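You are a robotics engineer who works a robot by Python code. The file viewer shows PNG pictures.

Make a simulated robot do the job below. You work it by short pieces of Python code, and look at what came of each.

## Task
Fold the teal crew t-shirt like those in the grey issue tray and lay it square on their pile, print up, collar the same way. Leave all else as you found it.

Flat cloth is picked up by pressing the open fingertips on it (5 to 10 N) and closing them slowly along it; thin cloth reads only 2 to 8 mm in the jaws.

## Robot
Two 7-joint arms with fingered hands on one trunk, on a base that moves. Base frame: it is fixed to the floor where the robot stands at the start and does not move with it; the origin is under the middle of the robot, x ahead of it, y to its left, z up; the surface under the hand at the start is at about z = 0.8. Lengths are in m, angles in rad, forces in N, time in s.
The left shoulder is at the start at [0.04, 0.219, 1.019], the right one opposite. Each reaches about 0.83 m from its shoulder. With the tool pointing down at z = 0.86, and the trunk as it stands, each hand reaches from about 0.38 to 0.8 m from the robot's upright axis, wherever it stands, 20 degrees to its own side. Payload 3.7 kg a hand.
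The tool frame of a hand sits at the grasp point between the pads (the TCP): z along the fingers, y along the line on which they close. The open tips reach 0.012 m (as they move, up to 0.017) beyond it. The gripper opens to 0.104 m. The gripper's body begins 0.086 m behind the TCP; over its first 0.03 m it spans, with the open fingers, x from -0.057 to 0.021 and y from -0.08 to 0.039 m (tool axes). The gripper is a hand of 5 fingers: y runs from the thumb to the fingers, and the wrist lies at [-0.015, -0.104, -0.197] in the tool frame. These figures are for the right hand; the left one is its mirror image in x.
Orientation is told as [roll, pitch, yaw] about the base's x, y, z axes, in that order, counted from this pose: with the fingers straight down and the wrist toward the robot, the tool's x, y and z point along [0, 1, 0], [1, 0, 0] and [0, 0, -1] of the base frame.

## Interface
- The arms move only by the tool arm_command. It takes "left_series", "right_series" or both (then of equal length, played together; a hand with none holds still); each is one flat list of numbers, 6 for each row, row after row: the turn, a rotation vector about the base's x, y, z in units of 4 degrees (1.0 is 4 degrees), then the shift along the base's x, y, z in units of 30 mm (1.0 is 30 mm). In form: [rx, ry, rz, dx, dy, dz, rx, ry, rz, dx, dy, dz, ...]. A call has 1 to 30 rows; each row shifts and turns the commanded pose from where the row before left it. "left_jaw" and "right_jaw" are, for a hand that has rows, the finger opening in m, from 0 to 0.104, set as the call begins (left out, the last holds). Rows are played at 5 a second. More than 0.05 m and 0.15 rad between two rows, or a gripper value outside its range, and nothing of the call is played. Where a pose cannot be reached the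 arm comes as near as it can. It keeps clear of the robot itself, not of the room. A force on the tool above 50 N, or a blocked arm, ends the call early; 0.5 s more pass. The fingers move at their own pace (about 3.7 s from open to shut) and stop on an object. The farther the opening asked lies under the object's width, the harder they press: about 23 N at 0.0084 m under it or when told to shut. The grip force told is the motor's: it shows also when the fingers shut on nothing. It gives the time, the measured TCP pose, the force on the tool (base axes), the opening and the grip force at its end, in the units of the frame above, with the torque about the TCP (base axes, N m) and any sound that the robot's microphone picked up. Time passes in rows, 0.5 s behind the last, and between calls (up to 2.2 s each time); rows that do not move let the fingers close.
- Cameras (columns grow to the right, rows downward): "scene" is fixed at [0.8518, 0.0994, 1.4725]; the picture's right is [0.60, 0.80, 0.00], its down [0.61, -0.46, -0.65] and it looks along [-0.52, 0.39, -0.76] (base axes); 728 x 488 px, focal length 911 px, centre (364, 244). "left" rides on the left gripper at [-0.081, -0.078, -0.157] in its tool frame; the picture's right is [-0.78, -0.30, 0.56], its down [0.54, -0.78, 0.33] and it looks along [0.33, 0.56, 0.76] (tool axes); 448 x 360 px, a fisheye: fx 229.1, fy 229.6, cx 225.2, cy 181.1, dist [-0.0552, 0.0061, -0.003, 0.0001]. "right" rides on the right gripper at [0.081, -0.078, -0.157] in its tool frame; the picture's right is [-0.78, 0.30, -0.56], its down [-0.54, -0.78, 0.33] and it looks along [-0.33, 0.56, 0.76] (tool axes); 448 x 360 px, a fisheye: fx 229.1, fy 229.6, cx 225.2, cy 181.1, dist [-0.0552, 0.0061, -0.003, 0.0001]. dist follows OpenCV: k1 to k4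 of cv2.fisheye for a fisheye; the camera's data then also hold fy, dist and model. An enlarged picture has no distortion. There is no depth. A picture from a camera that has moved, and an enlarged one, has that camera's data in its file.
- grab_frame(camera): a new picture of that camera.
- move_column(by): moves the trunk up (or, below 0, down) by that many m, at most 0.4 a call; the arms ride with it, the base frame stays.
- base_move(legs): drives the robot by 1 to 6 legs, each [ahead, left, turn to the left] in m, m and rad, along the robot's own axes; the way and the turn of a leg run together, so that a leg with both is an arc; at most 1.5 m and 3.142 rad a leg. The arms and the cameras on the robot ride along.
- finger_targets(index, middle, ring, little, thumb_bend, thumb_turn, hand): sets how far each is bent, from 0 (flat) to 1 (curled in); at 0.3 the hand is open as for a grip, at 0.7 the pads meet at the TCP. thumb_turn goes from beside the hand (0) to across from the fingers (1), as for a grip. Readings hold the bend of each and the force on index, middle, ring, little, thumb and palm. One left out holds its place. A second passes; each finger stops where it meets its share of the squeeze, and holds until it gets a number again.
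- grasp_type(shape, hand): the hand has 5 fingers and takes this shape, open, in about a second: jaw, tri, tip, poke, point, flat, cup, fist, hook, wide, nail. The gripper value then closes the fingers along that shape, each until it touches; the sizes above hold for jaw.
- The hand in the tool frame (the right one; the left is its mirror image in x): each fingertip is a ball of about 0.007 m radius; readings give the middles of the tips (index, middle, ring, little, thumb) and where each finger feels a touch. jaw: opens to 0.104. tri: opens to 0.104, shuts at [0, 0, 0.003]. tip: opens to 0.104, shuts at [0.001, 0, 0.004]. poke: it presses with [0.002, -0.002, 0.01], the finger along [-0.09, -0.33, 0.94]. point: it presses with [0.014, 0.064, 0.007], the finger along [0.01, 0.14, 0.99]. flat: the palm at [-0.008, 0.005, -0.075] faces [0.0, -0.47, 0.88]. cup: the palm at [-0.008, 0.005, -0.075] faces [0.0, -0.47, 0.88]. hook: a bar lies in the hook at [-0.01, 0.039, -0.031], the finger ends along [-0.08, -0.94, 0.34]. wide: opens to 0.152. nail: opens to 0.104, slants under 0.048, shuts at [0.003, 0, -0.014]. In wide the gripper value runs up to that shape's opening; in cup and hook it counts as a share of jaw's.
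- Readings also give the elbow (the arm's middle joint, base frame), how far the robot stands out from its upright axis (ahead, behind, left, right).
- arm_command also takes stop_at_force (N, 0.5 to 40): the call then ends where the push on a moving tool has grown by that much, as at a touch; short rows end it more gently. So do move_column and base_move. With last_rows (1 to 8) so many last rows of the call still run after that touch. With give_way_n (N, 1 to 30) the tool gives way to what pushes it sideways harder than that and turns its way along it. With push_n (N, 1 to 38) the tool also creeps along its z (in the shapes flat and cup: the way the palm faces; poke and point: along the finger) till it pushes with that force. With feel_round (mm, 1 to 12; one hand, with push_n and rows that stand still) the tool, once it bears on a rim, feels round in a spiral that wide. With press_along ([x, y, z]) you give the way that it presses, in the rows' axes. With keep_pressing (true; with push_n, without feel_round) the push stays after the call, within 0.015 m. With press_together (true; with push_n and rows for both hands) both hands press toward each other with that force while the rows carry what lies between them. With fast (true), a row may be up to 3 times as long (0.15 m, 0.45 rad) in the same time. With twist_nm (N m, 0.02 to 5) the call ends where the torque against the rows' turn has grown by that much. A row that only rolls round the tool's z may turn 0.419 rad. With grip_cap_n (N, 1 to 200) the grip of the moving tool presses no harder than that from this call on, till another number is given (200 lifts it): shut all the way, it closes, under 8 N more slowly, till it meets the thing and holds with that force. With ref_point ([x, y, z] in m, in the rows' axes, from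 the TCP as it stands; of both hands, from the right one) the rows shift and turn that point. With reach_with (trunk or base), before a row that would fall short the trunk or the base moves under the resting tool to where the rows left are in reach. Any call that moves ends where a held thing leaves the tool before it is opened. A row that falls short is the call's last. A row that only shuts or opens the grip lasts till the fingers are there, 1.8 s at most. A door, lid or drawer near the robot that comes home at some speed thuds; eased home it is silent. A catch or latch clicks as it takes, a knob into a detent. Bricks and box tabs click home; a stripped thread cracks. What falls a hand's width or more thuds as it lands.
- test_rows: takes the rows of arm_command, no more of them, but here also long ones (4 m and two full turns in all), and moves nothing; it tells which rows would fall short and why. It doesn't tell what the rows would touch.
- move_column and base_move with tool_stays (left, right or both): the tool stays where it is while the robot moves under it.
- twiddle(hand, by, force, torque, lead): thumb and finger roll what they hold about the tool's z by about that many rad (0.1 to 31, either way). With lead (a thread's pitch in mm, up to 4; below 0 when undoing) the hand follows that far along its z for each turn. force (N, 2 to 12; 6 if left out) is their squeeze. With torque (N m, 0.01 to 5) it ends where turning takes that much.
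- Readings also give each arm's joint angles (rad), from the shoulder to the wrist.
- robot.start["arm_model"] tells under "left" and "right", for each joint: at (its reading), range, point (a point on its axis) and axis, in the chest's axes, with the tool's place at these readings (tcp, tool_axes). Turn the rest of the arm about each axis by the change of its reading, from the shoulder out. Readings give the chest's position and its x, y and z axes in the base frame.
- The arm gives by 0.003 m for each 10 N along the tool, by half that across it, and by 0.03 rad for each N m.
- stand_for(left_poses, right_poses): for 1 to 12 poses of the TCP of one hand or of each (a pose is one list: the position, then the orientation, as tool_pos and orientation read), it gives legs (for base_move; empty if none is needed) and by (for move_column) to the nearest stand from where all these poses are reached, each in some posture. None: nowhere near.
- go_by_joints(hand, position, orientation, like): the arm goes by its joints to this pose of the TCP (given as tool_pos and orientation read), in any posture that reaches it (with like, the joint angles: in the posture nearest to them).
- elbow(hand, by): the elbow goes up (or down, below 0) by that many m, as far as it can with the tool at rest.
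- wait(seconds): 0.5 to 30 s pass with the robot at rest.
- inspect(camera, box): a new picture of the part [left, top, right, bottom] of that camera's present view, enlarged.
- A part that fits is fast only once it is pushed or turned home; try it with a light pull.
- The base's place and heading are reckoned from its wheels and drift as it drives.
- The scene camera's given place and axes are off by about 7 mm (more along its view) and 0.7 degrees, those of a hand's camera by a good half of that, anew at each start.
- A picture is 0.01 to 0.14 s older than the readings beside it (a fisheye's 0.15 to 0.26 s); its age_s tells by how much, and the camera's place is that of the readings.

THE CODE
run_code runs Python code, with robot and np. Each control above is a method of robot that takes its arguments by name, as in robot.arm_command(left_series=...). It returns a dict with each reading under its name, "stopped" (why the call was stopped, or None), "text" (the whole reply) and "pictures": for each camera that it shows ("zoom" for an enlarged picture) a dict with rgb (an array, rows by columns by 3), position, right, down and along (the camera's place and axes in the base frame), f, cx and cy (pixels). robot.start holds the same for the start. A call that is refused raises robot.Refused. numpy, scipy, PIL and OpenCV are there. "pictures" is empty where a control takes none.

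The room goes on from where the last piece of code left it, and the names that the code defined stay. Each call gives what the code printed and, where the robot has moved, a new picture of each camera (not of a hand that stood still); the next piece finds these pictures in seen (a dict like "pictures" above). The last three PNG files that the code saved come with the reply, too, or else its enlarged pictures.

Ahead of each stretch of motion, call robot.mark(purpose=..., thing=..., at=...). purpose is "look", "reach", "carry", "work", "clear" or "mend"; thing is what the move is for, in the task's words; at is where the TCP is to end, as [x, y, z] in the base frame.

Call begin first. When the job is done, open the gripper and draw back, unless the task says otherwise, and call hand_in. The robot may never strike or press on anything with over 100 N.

Request:
begin()

```text
The code runs in /workdir/runs/start0.
time: 0.0
left_tool_pos: [0.3523, 0.481, 0.9323]
left_orientation: [-0.004, 0.0, 0.003]
left_force: [0.0, 0.0, 0.0]
left_moment: [0.0, 0.0, 0.0]
left_opening: 0.1037
left_grasp_force: 0.1
left_shape: jaw
left_bend: [0.3, 0.3, 0.3, 0.3, 0.3, 0.97]
left_finger forces: [0.0, 0.1, 0.1, 0.0, 0.0, 0.1]
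left_fingertips: [[-0.0066, 0.0578, 0.0031], [0.011, 0.0586, 0.0039], [0.0278, 0.0596, -0.0001], [0.0432, 0.057, -0.0194], [-0.0006, -0.0587, 0.0023]]
left_joint angles: [-0.37, 1.279, 1.025, 2.009, 1.426, -1.625, 0.187]
left_elbow: [0.023, 0.528, 0.9461]
right_tool_pos: [0.4154, 0.0878, 0.9722]
right_orientation: [0.0, -0.002, 0.009]
right_force: [0.0, 0.0, 0.0]
right_moment: [0.0, 0.0, 0.0]
right_opening: 0.1037
right_grasp_force: 0.0
right_shape: jaw
right_bend: [0.3, 0.3, 0.3, 0.3, 0.3, 0.97]
right_finger forces: [0.1, 0.0, 0.0, 0.0, 0.0, 0.0]
right_fingertips: [[0.0062, 0.0578, 0.0029], [-0.0111, 0.0589, 0.0048], [-0.0275, 0.059, 0.0], [-0.0426, 0.0568, -0.0179], [0.0003, -0.0591, 0.0019]]
right_joint angles: [1.932, 0.068, -1.424, 1.747, -1.834, 1.733, -1.513]
right_elbow: [0.336, -0.2209, 1.135]
trunk travel left (down, up): [-0.256, 0.215]
robot x, y, heading: [0.0, 0.0027, -0.003]
stands out: [0.49, 0.42, 0.59, 0.28]
chest position: [0.0005, 0.0024, 1.0188]
chest axes: [[1.0, 0.0, -0.0005], [0.0, 1.0, -0.0025], [0.0005, 0.0025, 1.0]]
at 0 s; pictures: scene, right, left
```

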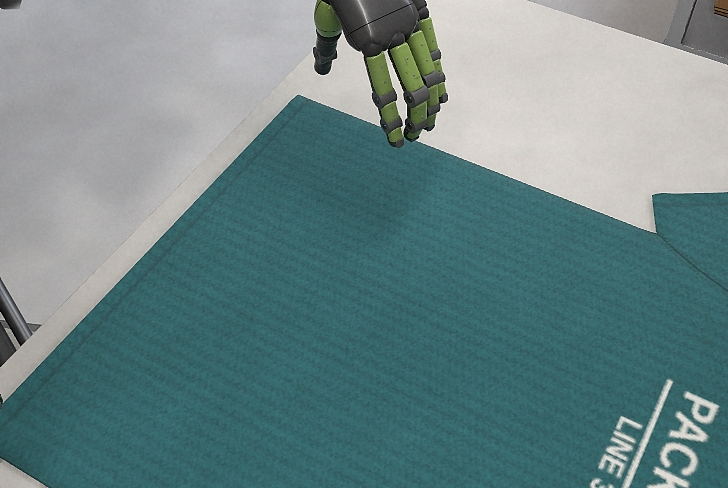

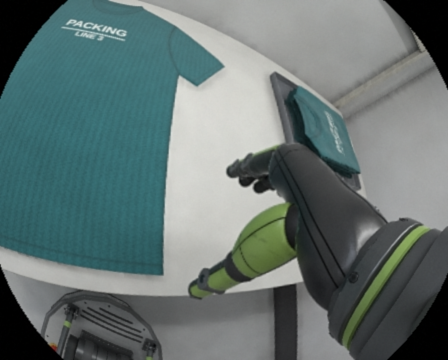

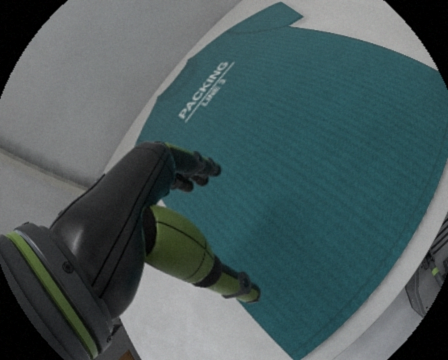

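```python
import numpy as np, cv2
from PIL import Image
print(robot.start.keys())
P=robot.start['pictures']
for k,v in P.items():
    print(k,{a:(b if a!='rgb' else b.shape) for a,b in v.items()})
print(robot.start['arm_model'])
r=robot.inspect(camera='right',box=[250,50,390,200])
z=r['pictures']['zoom']
print({a:(b if a!='rgb' else b.shape) for a,b in z.items()})
print(r['text'])
```

```text
dict_keys(['stopped', 'text', 'time', 'left_tool_pos', 'left_orientation', 'left_force', 'left_moment', 'left_opening', 'left_grasp_force', 'left_shape', 'left_bend', 'left_finger forces', 'left_fingertips', 'left_joint angles', 'left_elbow', 'right_tool_pos', 'right_orientation', 'right_force', 'right_moment', 'right_opening', 'right_grasp_force', 'right_shape', 'right_bend', 'right_finger forces', 'right_fingertips', 'right_joint angles', 'right_elbow', 'trunk travel left (down, up)', 'robot x, y, heading', 'stands out', 'chest position', 'chest axes', 'pictures', 'arm_model'])
scene {'position': array([0.8518, 0.0994, 1.4725]), 'right': array([0.6026, 0.798 , 0.    ]), 'down': array([ 0.6067, -0.4581, -0.6496]), 'along': array([-0.5184,  0.3915, -0.7603]), 'f': 910.6, 'cx': 364.0, 'cy': 244.0, 'age_s': 0.101, 'rgb': (488, 728, 3)}
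right {'position': array([0.3364, 0.1676, 1.1299]), 'right': array([ 0.3018, -0.7736,  0.5573]), 'down': array([-0.7715, -0.5416, -0.334 ]), 'along': array([ 0.5601, -0.3291, -0.7602]), 'f': 229.1, 'cx': 225.2, 'cy': 181.1, 'fy': 229.6, 'dist': array([-0.0552,  0.0061, -0.003 ,  0.0001]), 'model': 'fisheye', 'age_s': 0.174, 'rgb': (360, 448, 3)}
left {'position': array([0.2752, 0.4004, 1.0897]), 'right': array([-0.2938, -0.778 , -0.5554]), 'down': array([-0.7779,  0.5322, -0.3341]), 'along': array([ 0.5555,  0.3338, -0.7615]), 'f': 229.1, 'cx': 225.2, 'cy': 181.1, 'fy': 229.6, 'dist': array([-0.0552,  0.0061, -0.003 ,  0.0001]), 'model': 'fisheye', 'age_s': 0.204, 'rgb': (360, 448, 3)}
{'left': {'at': [-0.37053, 1.27898, 1.02381, 2.00905, 1.42663, -1.6242, 0.18745], 'range': [[-1.15192, 2.96706], [-0.40143, 2.56563], [-2.56563, 2.56563], [0.03491, 2.51327], [-2.86234, 2.86234], [-2.00713, 2.00713], [-3.00197, 3.00197]], 'point': [[0.0395, 0.1481, 0.001], [0.0395, 0.2166, 0.0011], [0.0296, 0.3078, -0.0242], [0.0221, 0.5255, -0.0717], [0.0972, 0.5276, -0.0122], [0.2467, 0.4906, 0.1139], [0.2799, 0.4908, 0.07]], 'axis': [[0.0, -1.0, -0.0025], [0.9323, 0.0009, -0.3616], [0.104, -0.9584, 0.2659], [0.6162, -0.1477, -0.7736], [-0.7511, 0.1854, -0.6336], [-0.1461, -0.9826, -0.1144], [-0.6028, -0.0033, 0.7978]], 'slides': [False, False, False, False, False, False, False], 'tcp': [0.3515, 0.4763, -0.0832], 'tool_axes': [[-0.0026, 1.0, 0.0022], [1.0, 0.0026, 0.0013], [0.0013, 0.0022, -1.0]]}, 'right': {'at': [1.93278, 0.06842, -1.42506, 1.74638, -1.83382, 1.73224, -1.5132], 'range': [[-1.15192, 2.96706], [-0.40143, 2.56563], [-2.56563, 2.56563], [0.03491, 2.51327], [-2.86234, 2.86234], [-2.00713, 2.00713], [-3.00197, 3.00197]], 'point': [[0.0395, -0.1531, 0.0002], [0.0395, -0.2217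, 0.0001], [0.1282, -0.2283, 0.0337], [0.3356, -0.2239, 0.1155], [0.3398, -0.1296, 0.1322], [0.3097, 0.0662, 0.1517], [0.3429, 0.0667, 0.1079]], 'axis': [[0.0, -1.0, -0.0025], [0.3546, 0.0023, -0.935], [0.9328, -0.0692, 0.3536], [-0.3601, -0.1472, 0.9212], [-0.1514, 0.9836, 0.098], [-0.7953, -0.0623, -0.6031], [0.6038, 0.0089, -0.7971]], 'slides': [False, False, False, False, False, False, False], 'tcp': [0.4145, 0.083, -0.0452], 'tool_axes': [[-0.0092, 0.9999, 0.0042], [1.0, 0.0092, 0.0025], [0.0025, 0.0042, -1.0]]}}
{'position': array([0.3364, 0.1676, 1.1299]), 'right': array([ 0.3018, -0.7736,  0.5573]), 'down': array([-0.7715, -0.5416, -0.334 ]), 'along': array([ 0.5601, -0.3291, -0.7602]), 'f': 438.2, 'cx': -47.9, 'cy': 397.7, 'age_s': 0.174, 'rgb': (448, 448, 3)}
1.91 times; it has an f, cx and cy of its own
at 0 s; pictures: 002_zoom.png
```

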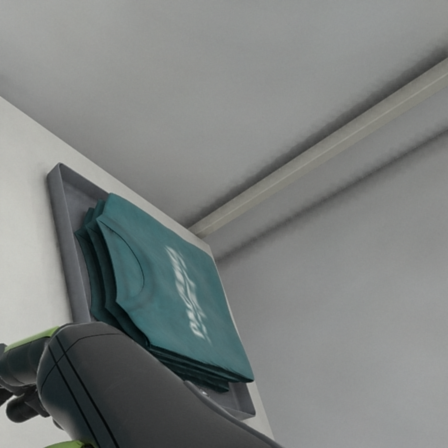

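```python
def proj(cam,pts):
    pts=np.asarray(pts,float)
    d=pts-np.asarray(cam['position'])
    x=d@cam['right'];y=d@cam['down'];z=d@cam['along']
    if cam.get('model')=='fisheye':
        r=np.sqrt(x*x+y*y)+1e-12
        th=np.arctan2(r,z);k=cam['dist']
        td=th*(1+k[0]*th**2+k[1]*th**4+k[2]*th**6+k[3]*th**8)
        u=cam['cx']+cam['f']*td*x/r; v=cam['cy']+cam['fy']*td*y/r
        bad=th>1.35
    else:
        u=cam['cx']+cam['f']*x/z; v=cam['cy']+cam.get('fy',cam['f'])*y/z
        bad=z<=0
    u=np.where(bad,-1000,u);v=np.where(bad,-1000,v)
    return np.stack([u,v],-1)
def ray(cam,u,v):
    x=(u-cam['cx'])/cam['f'];y=(v-cam['cy'])/cam.get('fy',cam['f'])
    if cam.get('model')=='fisheye':
        td=np.hypot(x,y);th=td;k=cam['dist']
        for _ in range(30):
            th=td/(1+k[0]*th**2+k[1]*th**4+k[2]*th**6+k[3]*th**8)
        s=np.sin(th)/max(td,1e-9)
        d=np.array([x*s,y*s,np.cos(th)])
    else: d=np.array([x,y,1.])
    w=d[0]*cam['right']+d[1]*cam['down']+d[2]*cam['along']
    return w/np.linalg.norm(w)
def hit(cam,u,v,z=0.8):
    w=ray(cam,u,v);p=np.asarray(cam['position'])
    return p+w*(z-p[2])/w[2]
def tri(obs):
    A=np.zeros((3,3));b=np.zeros(3)
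    for cam,u,v in obs:
        w=ray(cam,u,v);M=np.eye(3)-np.outer(w,w);A+=M;b+=M@cam['position']
    p=np.linalg.solve(A,b)
    return p,[np.linalg.norm(np.cross(p-c['position'],ray(c,u,v))) for c,u,v in obs]
def ortho(cam,xr=(0.1,1.3),yr=(-0.9,0.9),z=0.8,s=600,grid=0.1,name=None):
    H=int((xr[1]-xr[0])*s);W=int((yr[1]-yr[0])*s)
    X=xr[1]-(np.arange(H)+.5)/s;Y=yr[1]-(np.arange(W)+.5)/s
    XX,YY=np.meshgrid(X,Y,indexing='ij')
    uv=proj(cam,np.stack([XX,YY,np.full_like(XX,z)],-1)).astype(np.float32)
    im=cv2.remap(np.ascontiguousarray(cam['rgb']),uv[...,0],uv[...,1],cv2.INTER_CUBIC)
    if grid:
        ov=im.copy()
        for x in np.arange(np.ceil(xr[0]/grid-1e-6)*grid,xr[1],grid):
            r=int(round((xr[1]-x)*s-.5));cv2.line(ov,(0,r),(W,r),(255,255,0),1)
        for y in np.arange(np.ceil(yr[0]/grid-1e-6)*grid,yr[1],grid):
            c=int(round((yr[1]-y)*s-.5));cv2.line(ov,(c,0),(c,H),(255,255,0),1)
        im=cv2.addWeighted(ov,0.3,im,0.7,0)
        for x in np.arange(np.ceil(xr[0]/grid-1e-6)*grid,xr[1],grid):
            r=int((xr[1]-x)*s);cv2.putText(im,'%.2f'%x,(2,r-2),0,0.4,(255,60,60),1)
        for y in np.arange(np.ceil(yr[0]/grid-1e-6)*grid,yr[1],grid):
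            c=int((yr[1]-y)*s);cv2.putText(im,'%.2f'%y,(c+2,12),0,0.4,(255,60,60),1)
    if name: Image.fromarray(im).save(name)
    return im
S0=P
for k in P: ortho(P[k],xr=(0.1,1.3),yr=(-1.0,0.9),name='o_%s.png'%k)
```

```text
at 0 s; pictures: o_scene.png, o_right.png, o_left.png
```

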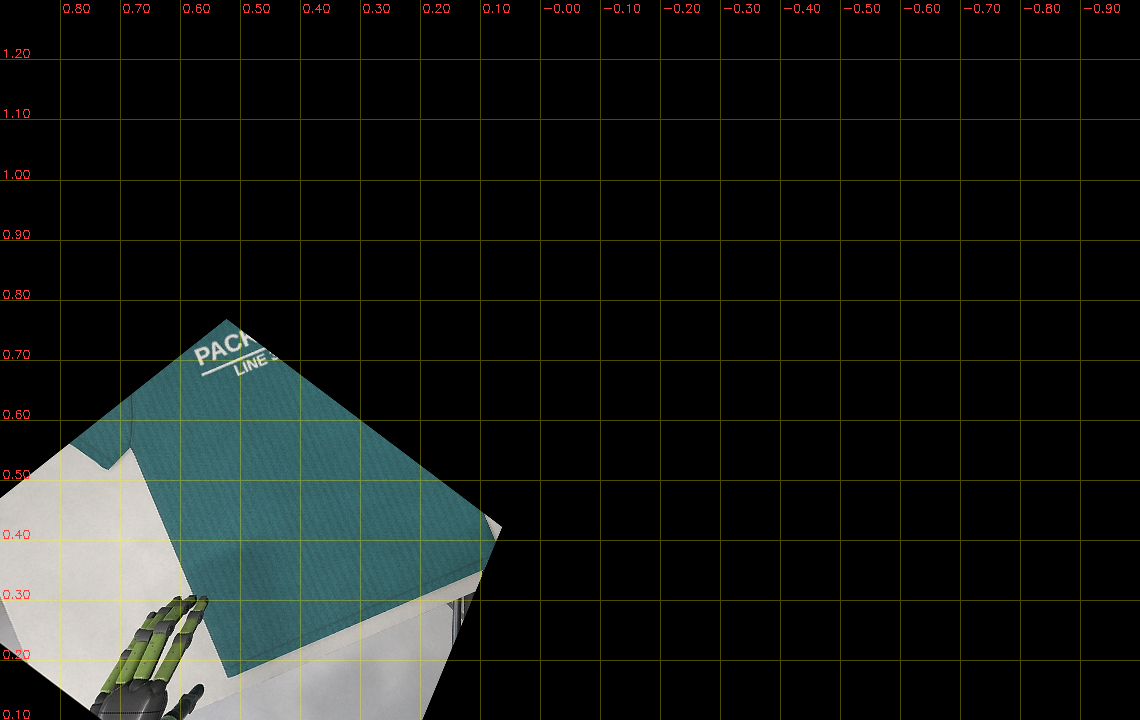

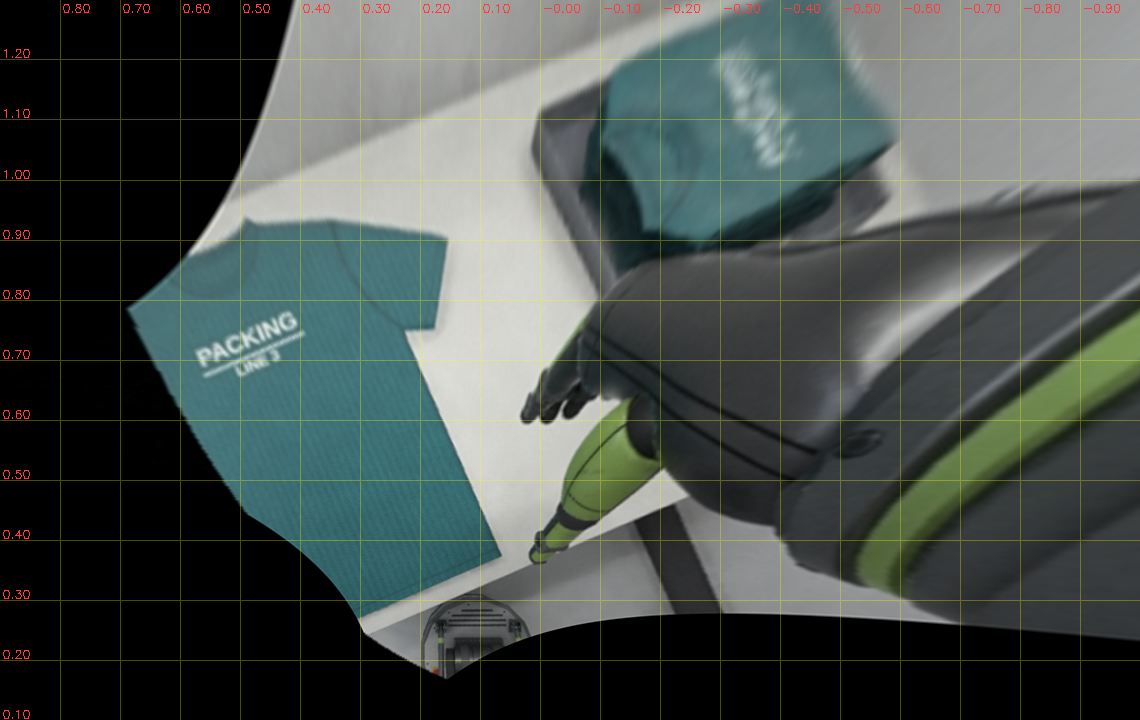

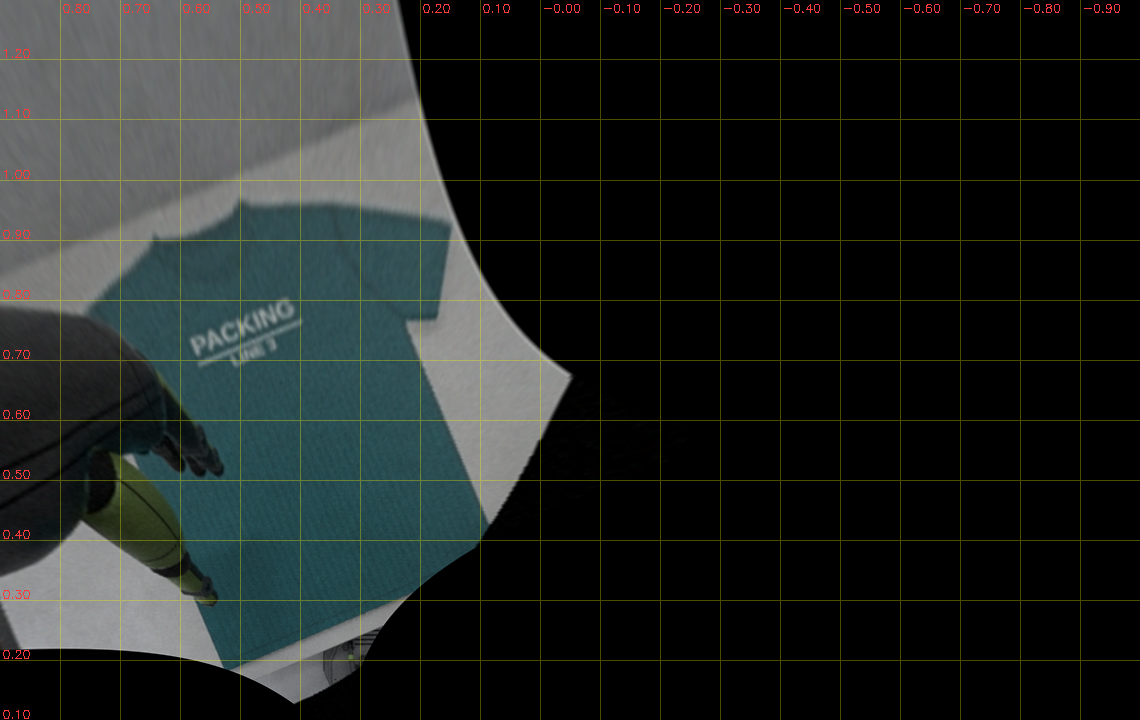

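```python
r=robot.inspect(camera='right',box=[280,75,370,185]); Z1=r['pictures']['zoom']; print(r['text'])
Image.fromarray(Z1['rgb']).resize((Z1['rgb'].shape[1]*2,Z1['rgb'].shape[0]*2),Image.BICUBIC).save('a.png')
r=robot.inspect(camera='right',box=[40,0,240,100]); Z2=r['pictures']['zoom']; print(r['text'])
Image.fromarray(Z2['rgb']).resize((Z2['rgb'].shape[1]*2,Z2['rgb'].shape[0]*2),Image.BICUBIC).save('b.png')
r=robot.inspect(camera='left',box=[130,20,250,140]); Z3=r['pictures']['zoom']; print(r['text'])
Image.fromarray(Z3['rgb']).resize((Z3['rgb'].shape[1]*2,Z3['rgb'].shape[0]*2),Image.BICUBIC).save('c.png')
```

```text
3.05 times; it has an f, cx and cy of its own
0.88 times; it has an f, cx and cy of its own
2.47 times; it has an f, cx and cy of its own
at 0 s; pictures: a.png, b.png, c.png
```

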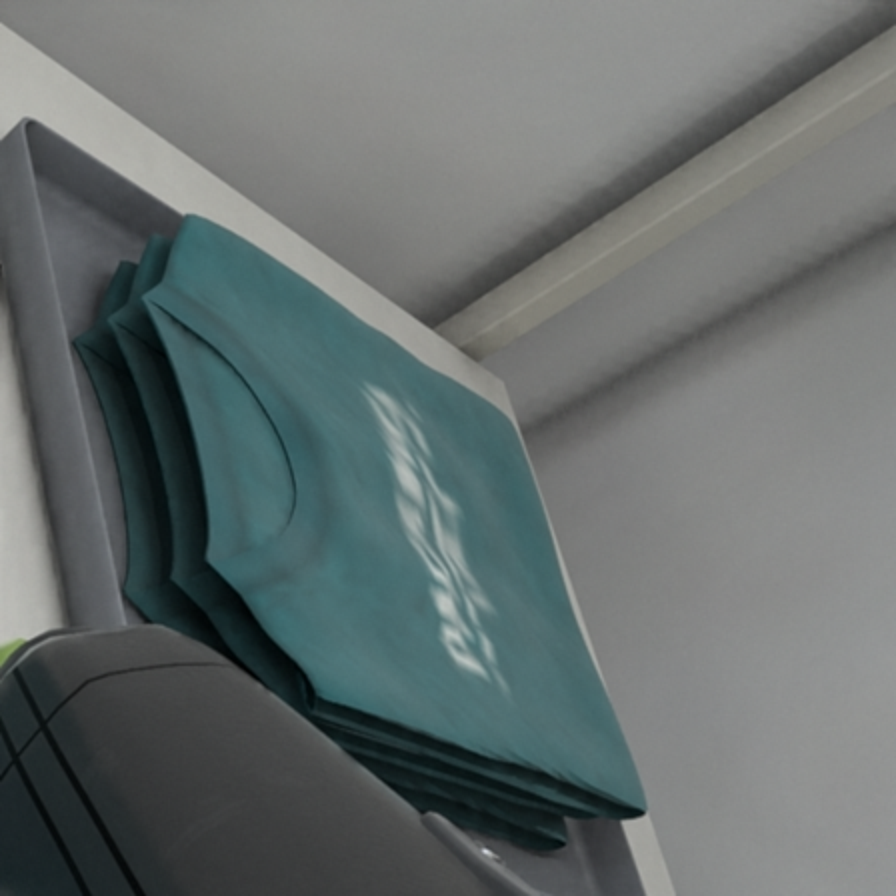

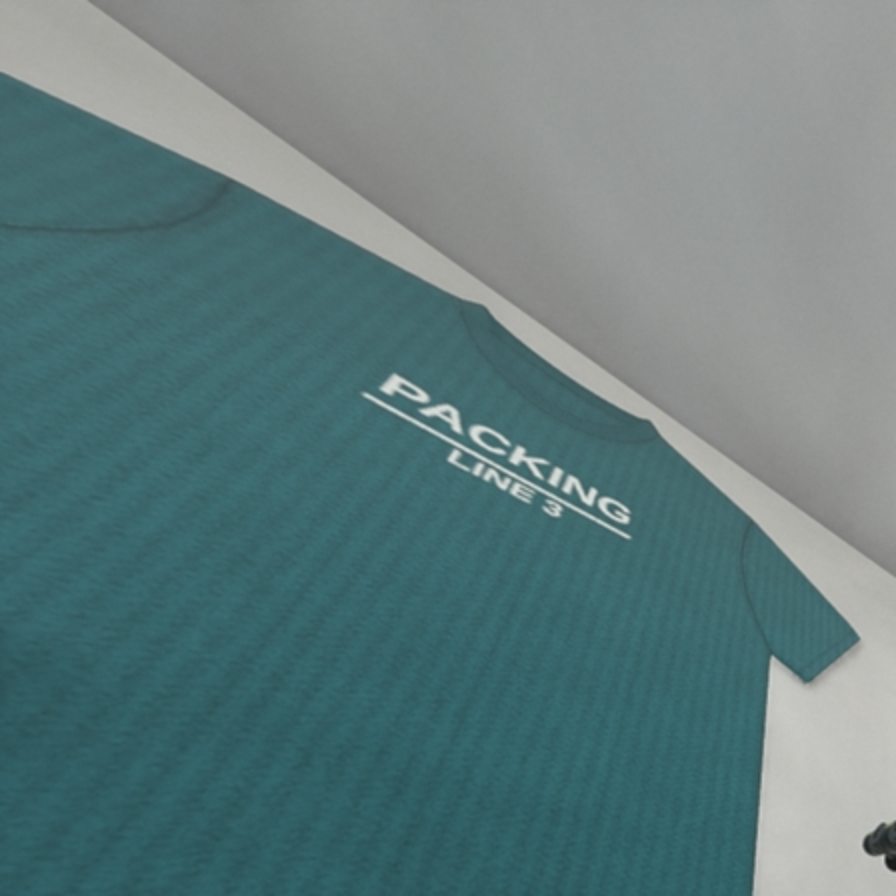

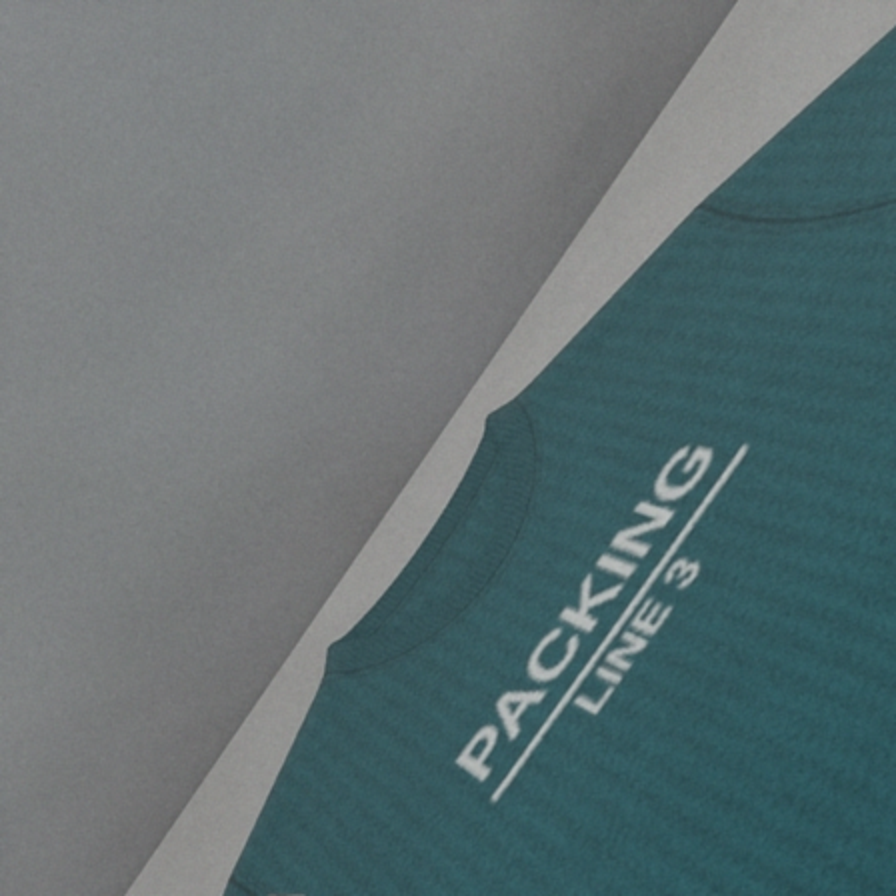

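```python
def zoom(camera,box):
    return robot.inspect(camera=camera,box=[int(b) for b in box])['pictures']['zoom']
def tiles(camera,box=None,step=80,size=100):
    W,H=(728,488) if camera=='scene' else (448,360)
    if box is None: box=[0,0,W,H]
    T=[]
    for y in range(box[1],box[3]-20,step):
        for x in range(box[0],box[2]-20,step):
            b=[x,y,min(x+size,W),min(y+size,H)]
            try: T.append(zoom(camera,b))
            except Exception as e: print(b,e)
    return T
TH=np.radians(22.5)
def T2B(p):
    p=np.asarray(p,float);c,s=np.cos(TH),np.sin(TH)
    q=p.copy();q[...,0]=c*p[...,0]-s*p[...,1];q[...,1]=s*p[...,0]+c*p[...,1];return q
def B2T(p):
    p=np.asarray(p,float);c,s=np.cos(TH),np.sin(TH)
    q=p.copy();q[...,0]=c*p[...,0]+s*p[...,1];q[...,1]=-s*p[...,0]+c*p[...,1];return q
def orthoT(cams,xr=(0.25,1.2),yr=(-1.0,0.7),z=0.8,s=700,grid=0.1,name=None,gain=1.0):
    if isinstance(cams,dict): cams=[cams]
    H=int((xr[1]-xr[0])*s);W=int((yr[1]-yr[0])*s)
    X=xr[1]-(np.arange(H)+.5)/s;Y=yr[1]-(np.arange(W)+.5)/s
    XX,YY=np.meshgrid(X,Y,indexing='ij')
    G=T2B(np.stack([XX,YY,np.full_like(XX,z)],-1))
    im=np.zeros((H,W,3),np.uint8);best=np.zeros((H,W))
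    for cam in cams:
        uv=proj(cam,G).astype(np.float32)
        h,w=cam['rgb'].shape[:2]
        m=np.minimum(np.minimum(uv[...,0],w-1-uv[...,0]),np.minimum(uv[...,1],h-1-uv[...,1]))
        sc=np.where(m>0,cam['f']*(1+np.minimum(m,30)/30),0)
        o=cv2.remap(np.ascontiguousarray(cam['rgb']),uv[...,0],uv[...,1],cv2.INTER_LINEAR)
        k=sc>best;im[k]=o[k];best[k]=sc[k]
    im=np.clip(im*gain,0,255).astype(np.uint8)
    if grid:
        ov=im.copy()
        xs=np.arange(np.ceil(xr[0]/grid-1e-6)*grid,xr[1],grid);ys=np.arange(np.ceil(yr[0]/grid-1e-6)*grid,yr[1],grid)
        for x in xs:
            r=int(round((xr[1]-x)*s-.5));cv2.line(ov,(0,r),(W,r),(255,255,0),1)
        for y in ys:
            c=int(round((yr[1]-y)*s-.5));cv2.line(ov,(c,0),(c,H),(255,255,0),1)
        im=cv2.addWeighted(ov,0.25,im,0.75,0)
        for x in xs:
            r=int((xr[1]-x)*s);cv2.putText(im,'%.2f'%x,(2,r-2),0,0.4,(255,60,60),1)
        for y in ys:
            c=int((yr[1]-y)*s);cv2.putText(im,'%.2f'%y,(c+2,12),0,0.4,(255,60,60),1)
    if name: Image.fromarray(im).save(name)
    return im
TR0=tiles('right',step=60,size=80);TL0=tiles('left',step=60,size=80)
orthoT(TR0+[S0['right']],name='a.png');orthoT(TL0+[S0['left']],name='b.png',gain=1.3);orthoT(S0['scene'],name='c.png')
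```

```text
at 0 s; pictures: a.png, b.png, c.png
```

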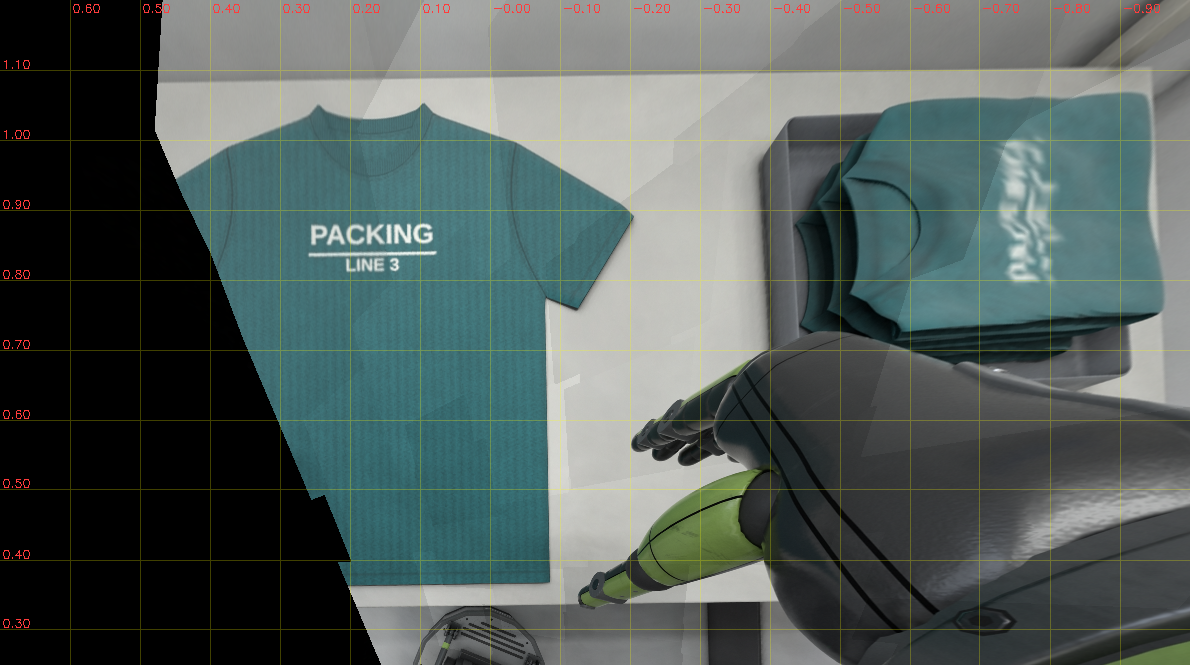

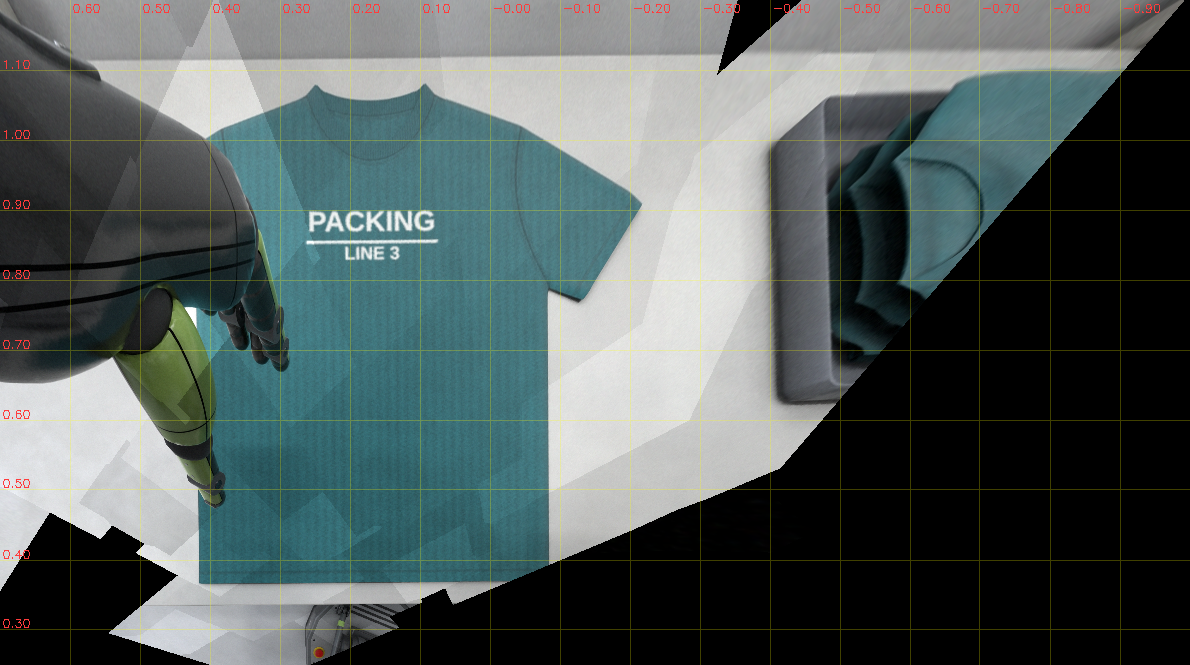

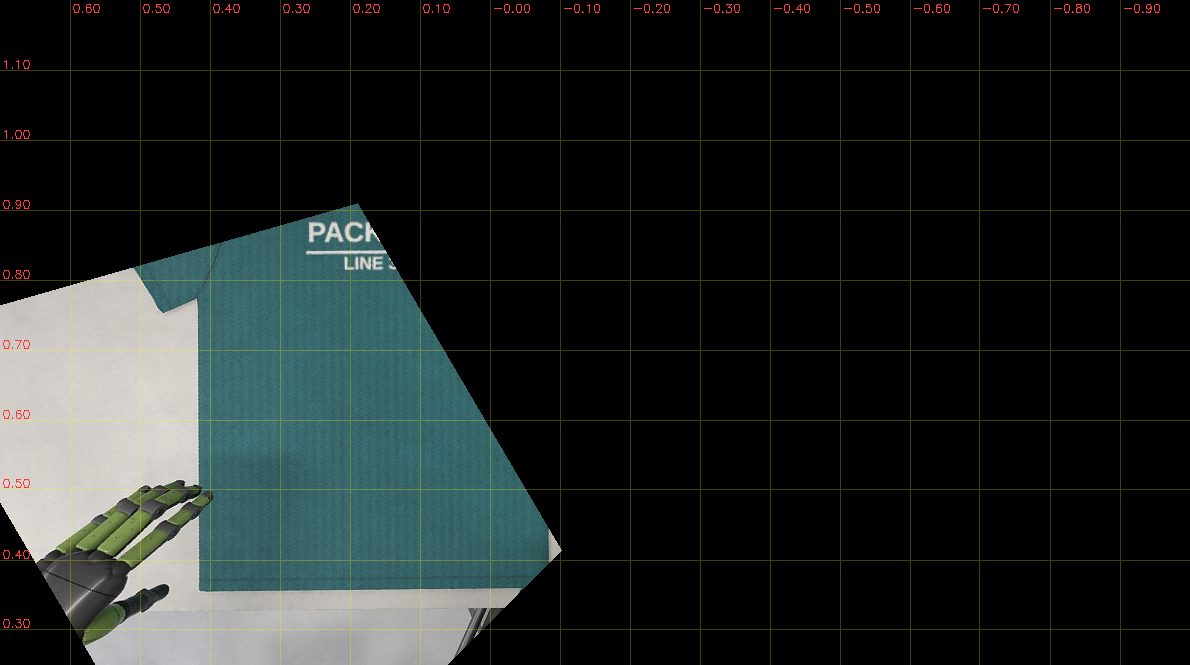

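```python
def save(im,name,k=2,gain=1.0):
    a=im['rgb'] if isinstance(im,dict) else im
    a=np.clip(a.astype(float)*gain,0,255).astype(np.uint8)
    Image.fromarray(a).resize((int(a.shape[1]*k),int(a.shape[0]*k)),Image.BICUBIC).save(name)
def zoomat(camera,cam,pT,half=20):
    u,v=proj(cam,T2B(np.array(pT,float)))
    W,H=(728,488) if camera=='scene' else (448,360)
    return zoom(camera,[max(0,u-half),max(0,v-half),min(W,u+half),min(H,v+half)])
a=zoom('scene',[630,170,728,260]);save(a,'a.png',1.5,1.5)
b=zoomat('right',S0['right'],[0.8,-0.13,0.8],22);c=zoomat('right',S0['right'],[1.0,0.168,0.8],25)
d=zoomat('right',S0['right'],[0.37,-0.07,0.8],22);e=zoomat('left',S0['left'],[1.01,0.168,0.8],25)
print([x['rgb'].shape for x in (b,c,d,e)])
save(np.hstack([cv2.resize(x['rgb'],(448,448)) for x in (b,d)]),'b.png',1.5,1.5)
save(np.hstack([cv2.resize(x['rgb'],(448,448)) for x in (c,e)]),'c.png',1.5,1.8)
```

```text
[(448, 448, 3), (448, 448, 3), (448, 448, 3), (448, 448, 3)]
at 0 s; pictures: a.png, b.png, c.png
```

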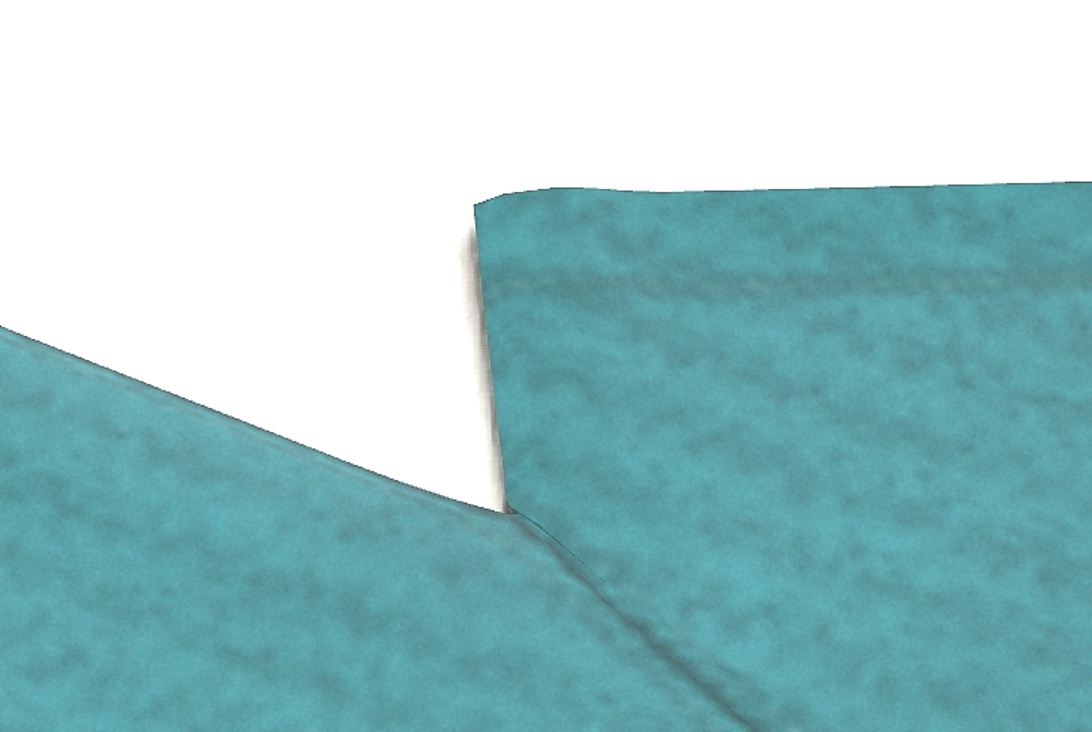

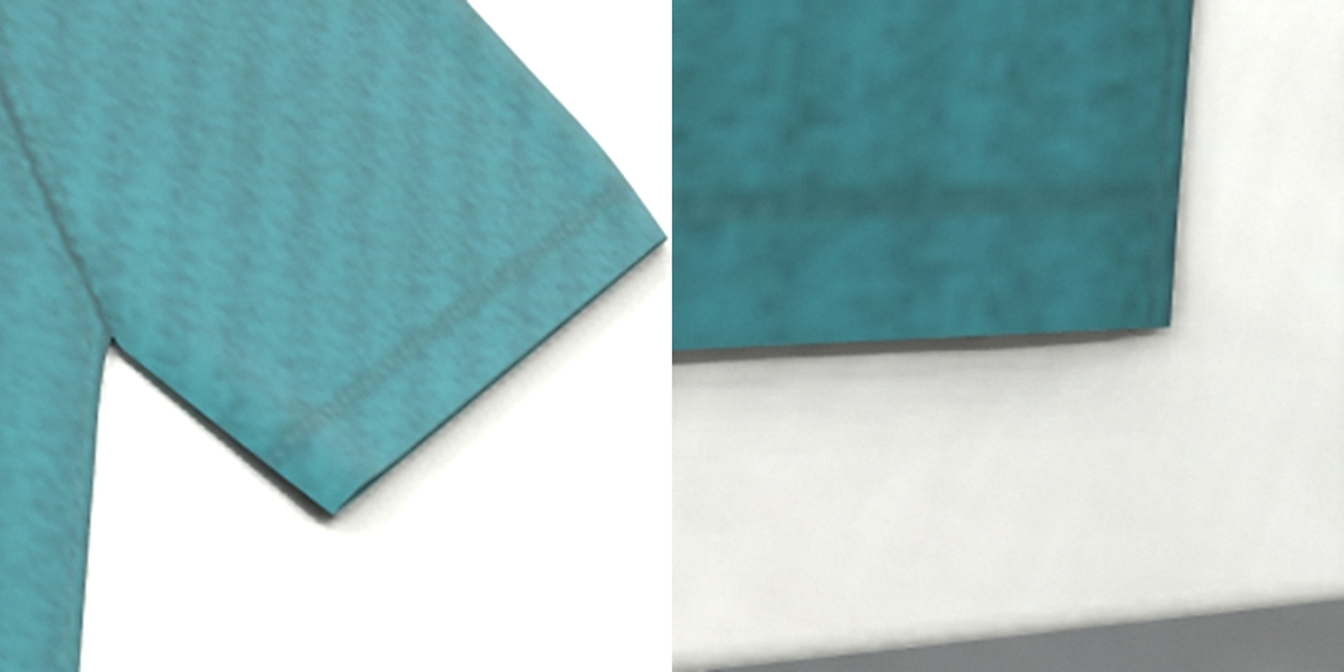

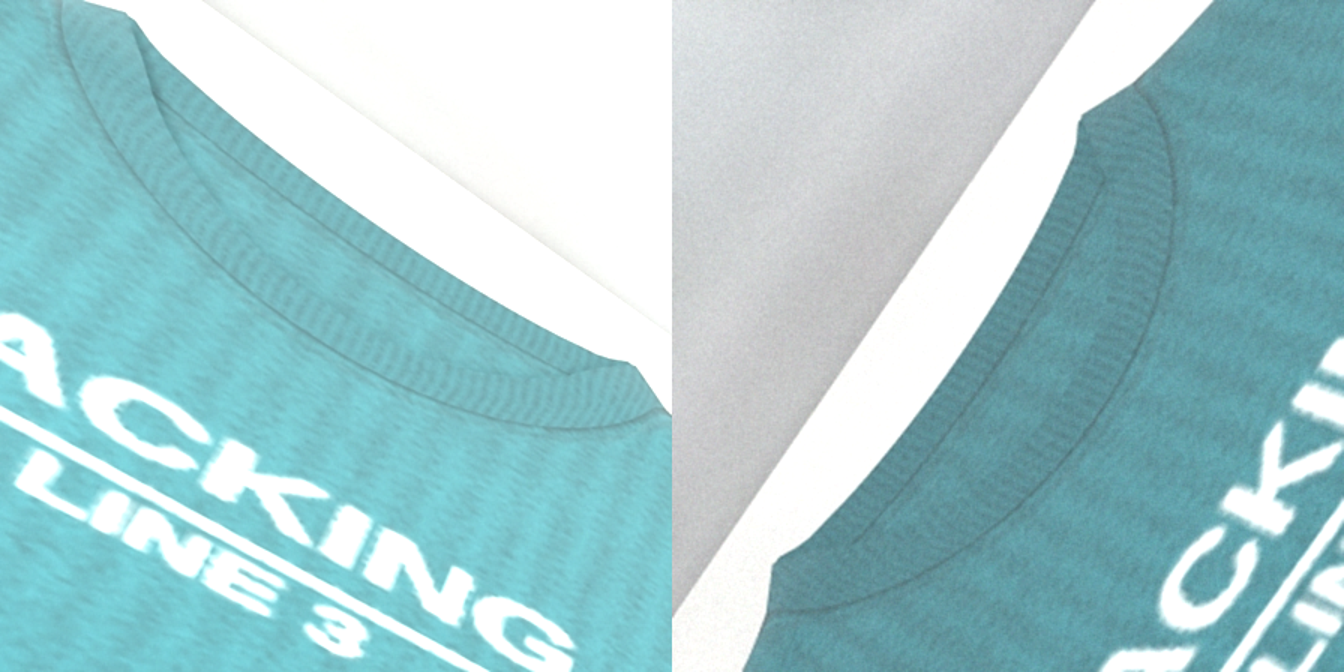

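```python
save(S0['right'],'a.png',2.5,1.3)
a=zoom('right',[20,270,200,360]);b=zoom('right',[230,250,330,360]);c=zoom('left',[380,220,448,340]);d=zoom('left',[0,280,130,360])
save(np.hstack([cv2.resize(x['rgb'],(448,448)) for x in (a,b,c)]),'b.png',1.2,1.6)
save(S0['left'],'c.png',2.5,1.6)
```

```text
at 0 s; pictures: a.png, b.png, c.png
```

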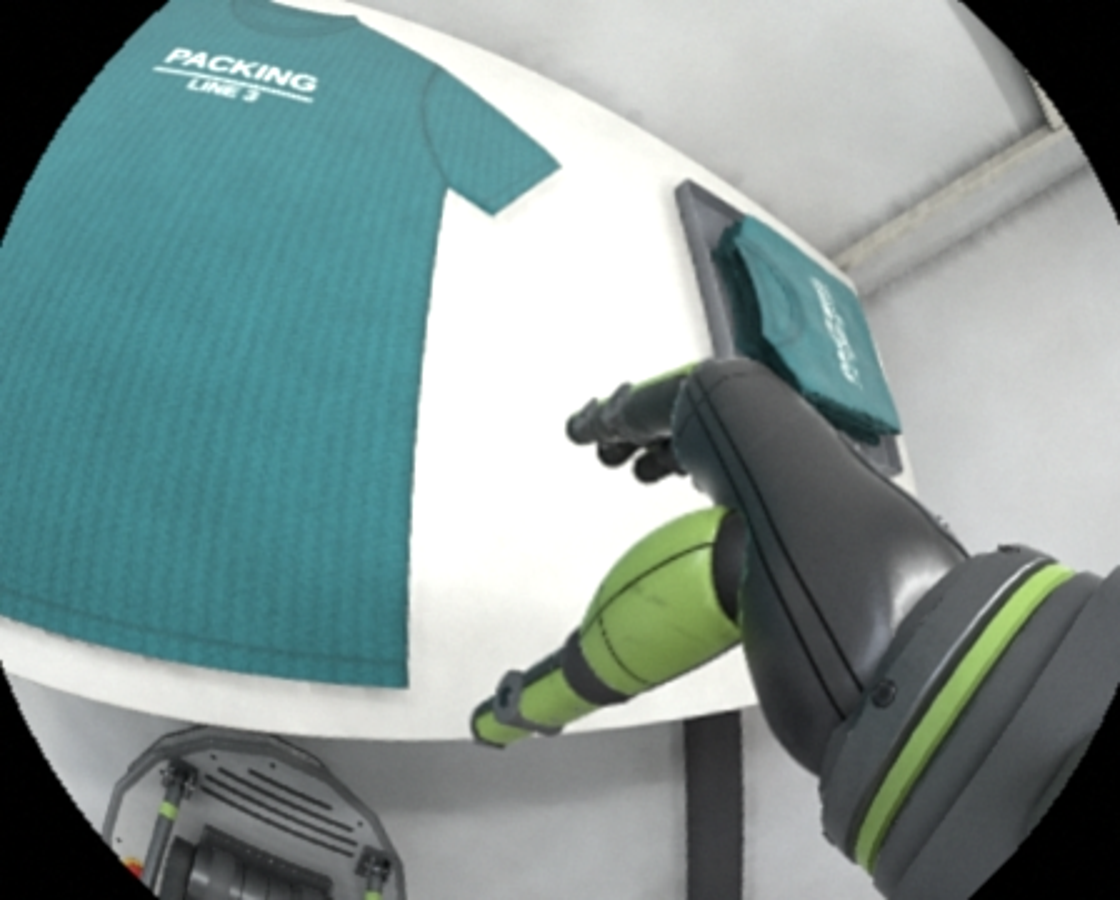

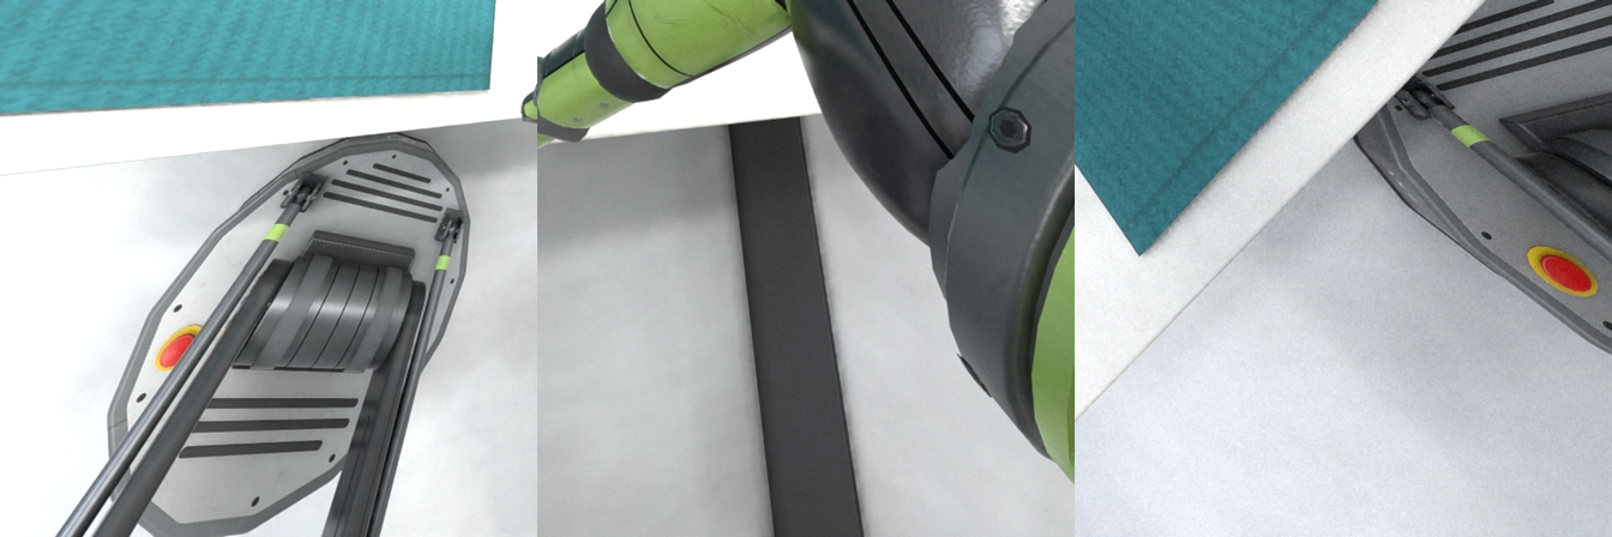

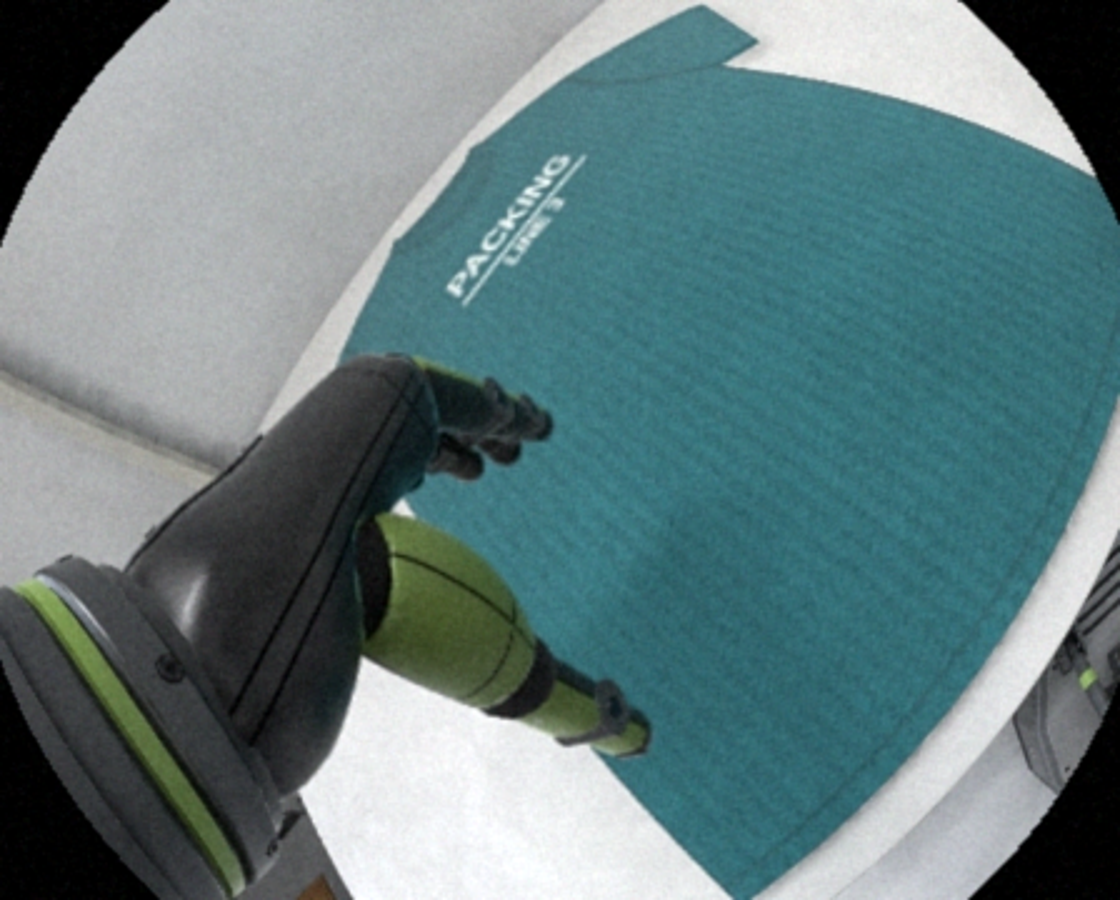

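```python
Tp=[zoomat('right',S0['right'],[x,y,0.85],22) for x in (0.68,0.9) for y in (-0.45,-0.6,-0.78)]
orthoT(Tp+TR0,xr=(0.55,1.05),yr=(-0.95,-0.3),z=0.85,s=1800,grid=0.05,name='a.png',gain=1.4)
orthoT(TL0,xr=(0.55,1.05),yr=(-0.95,-0.3),z=0.85,s=1800,grid=0.05,name='b.png',gain=1.7)
orthoT(S0['scene'],xr=(0.28,0.92),yr=(-0.12,0.8),z=0.803,s=1300,grid=0.05,name='c.png')
```

```text
at 0 s; pictures: a.png, b.png, c.png
```

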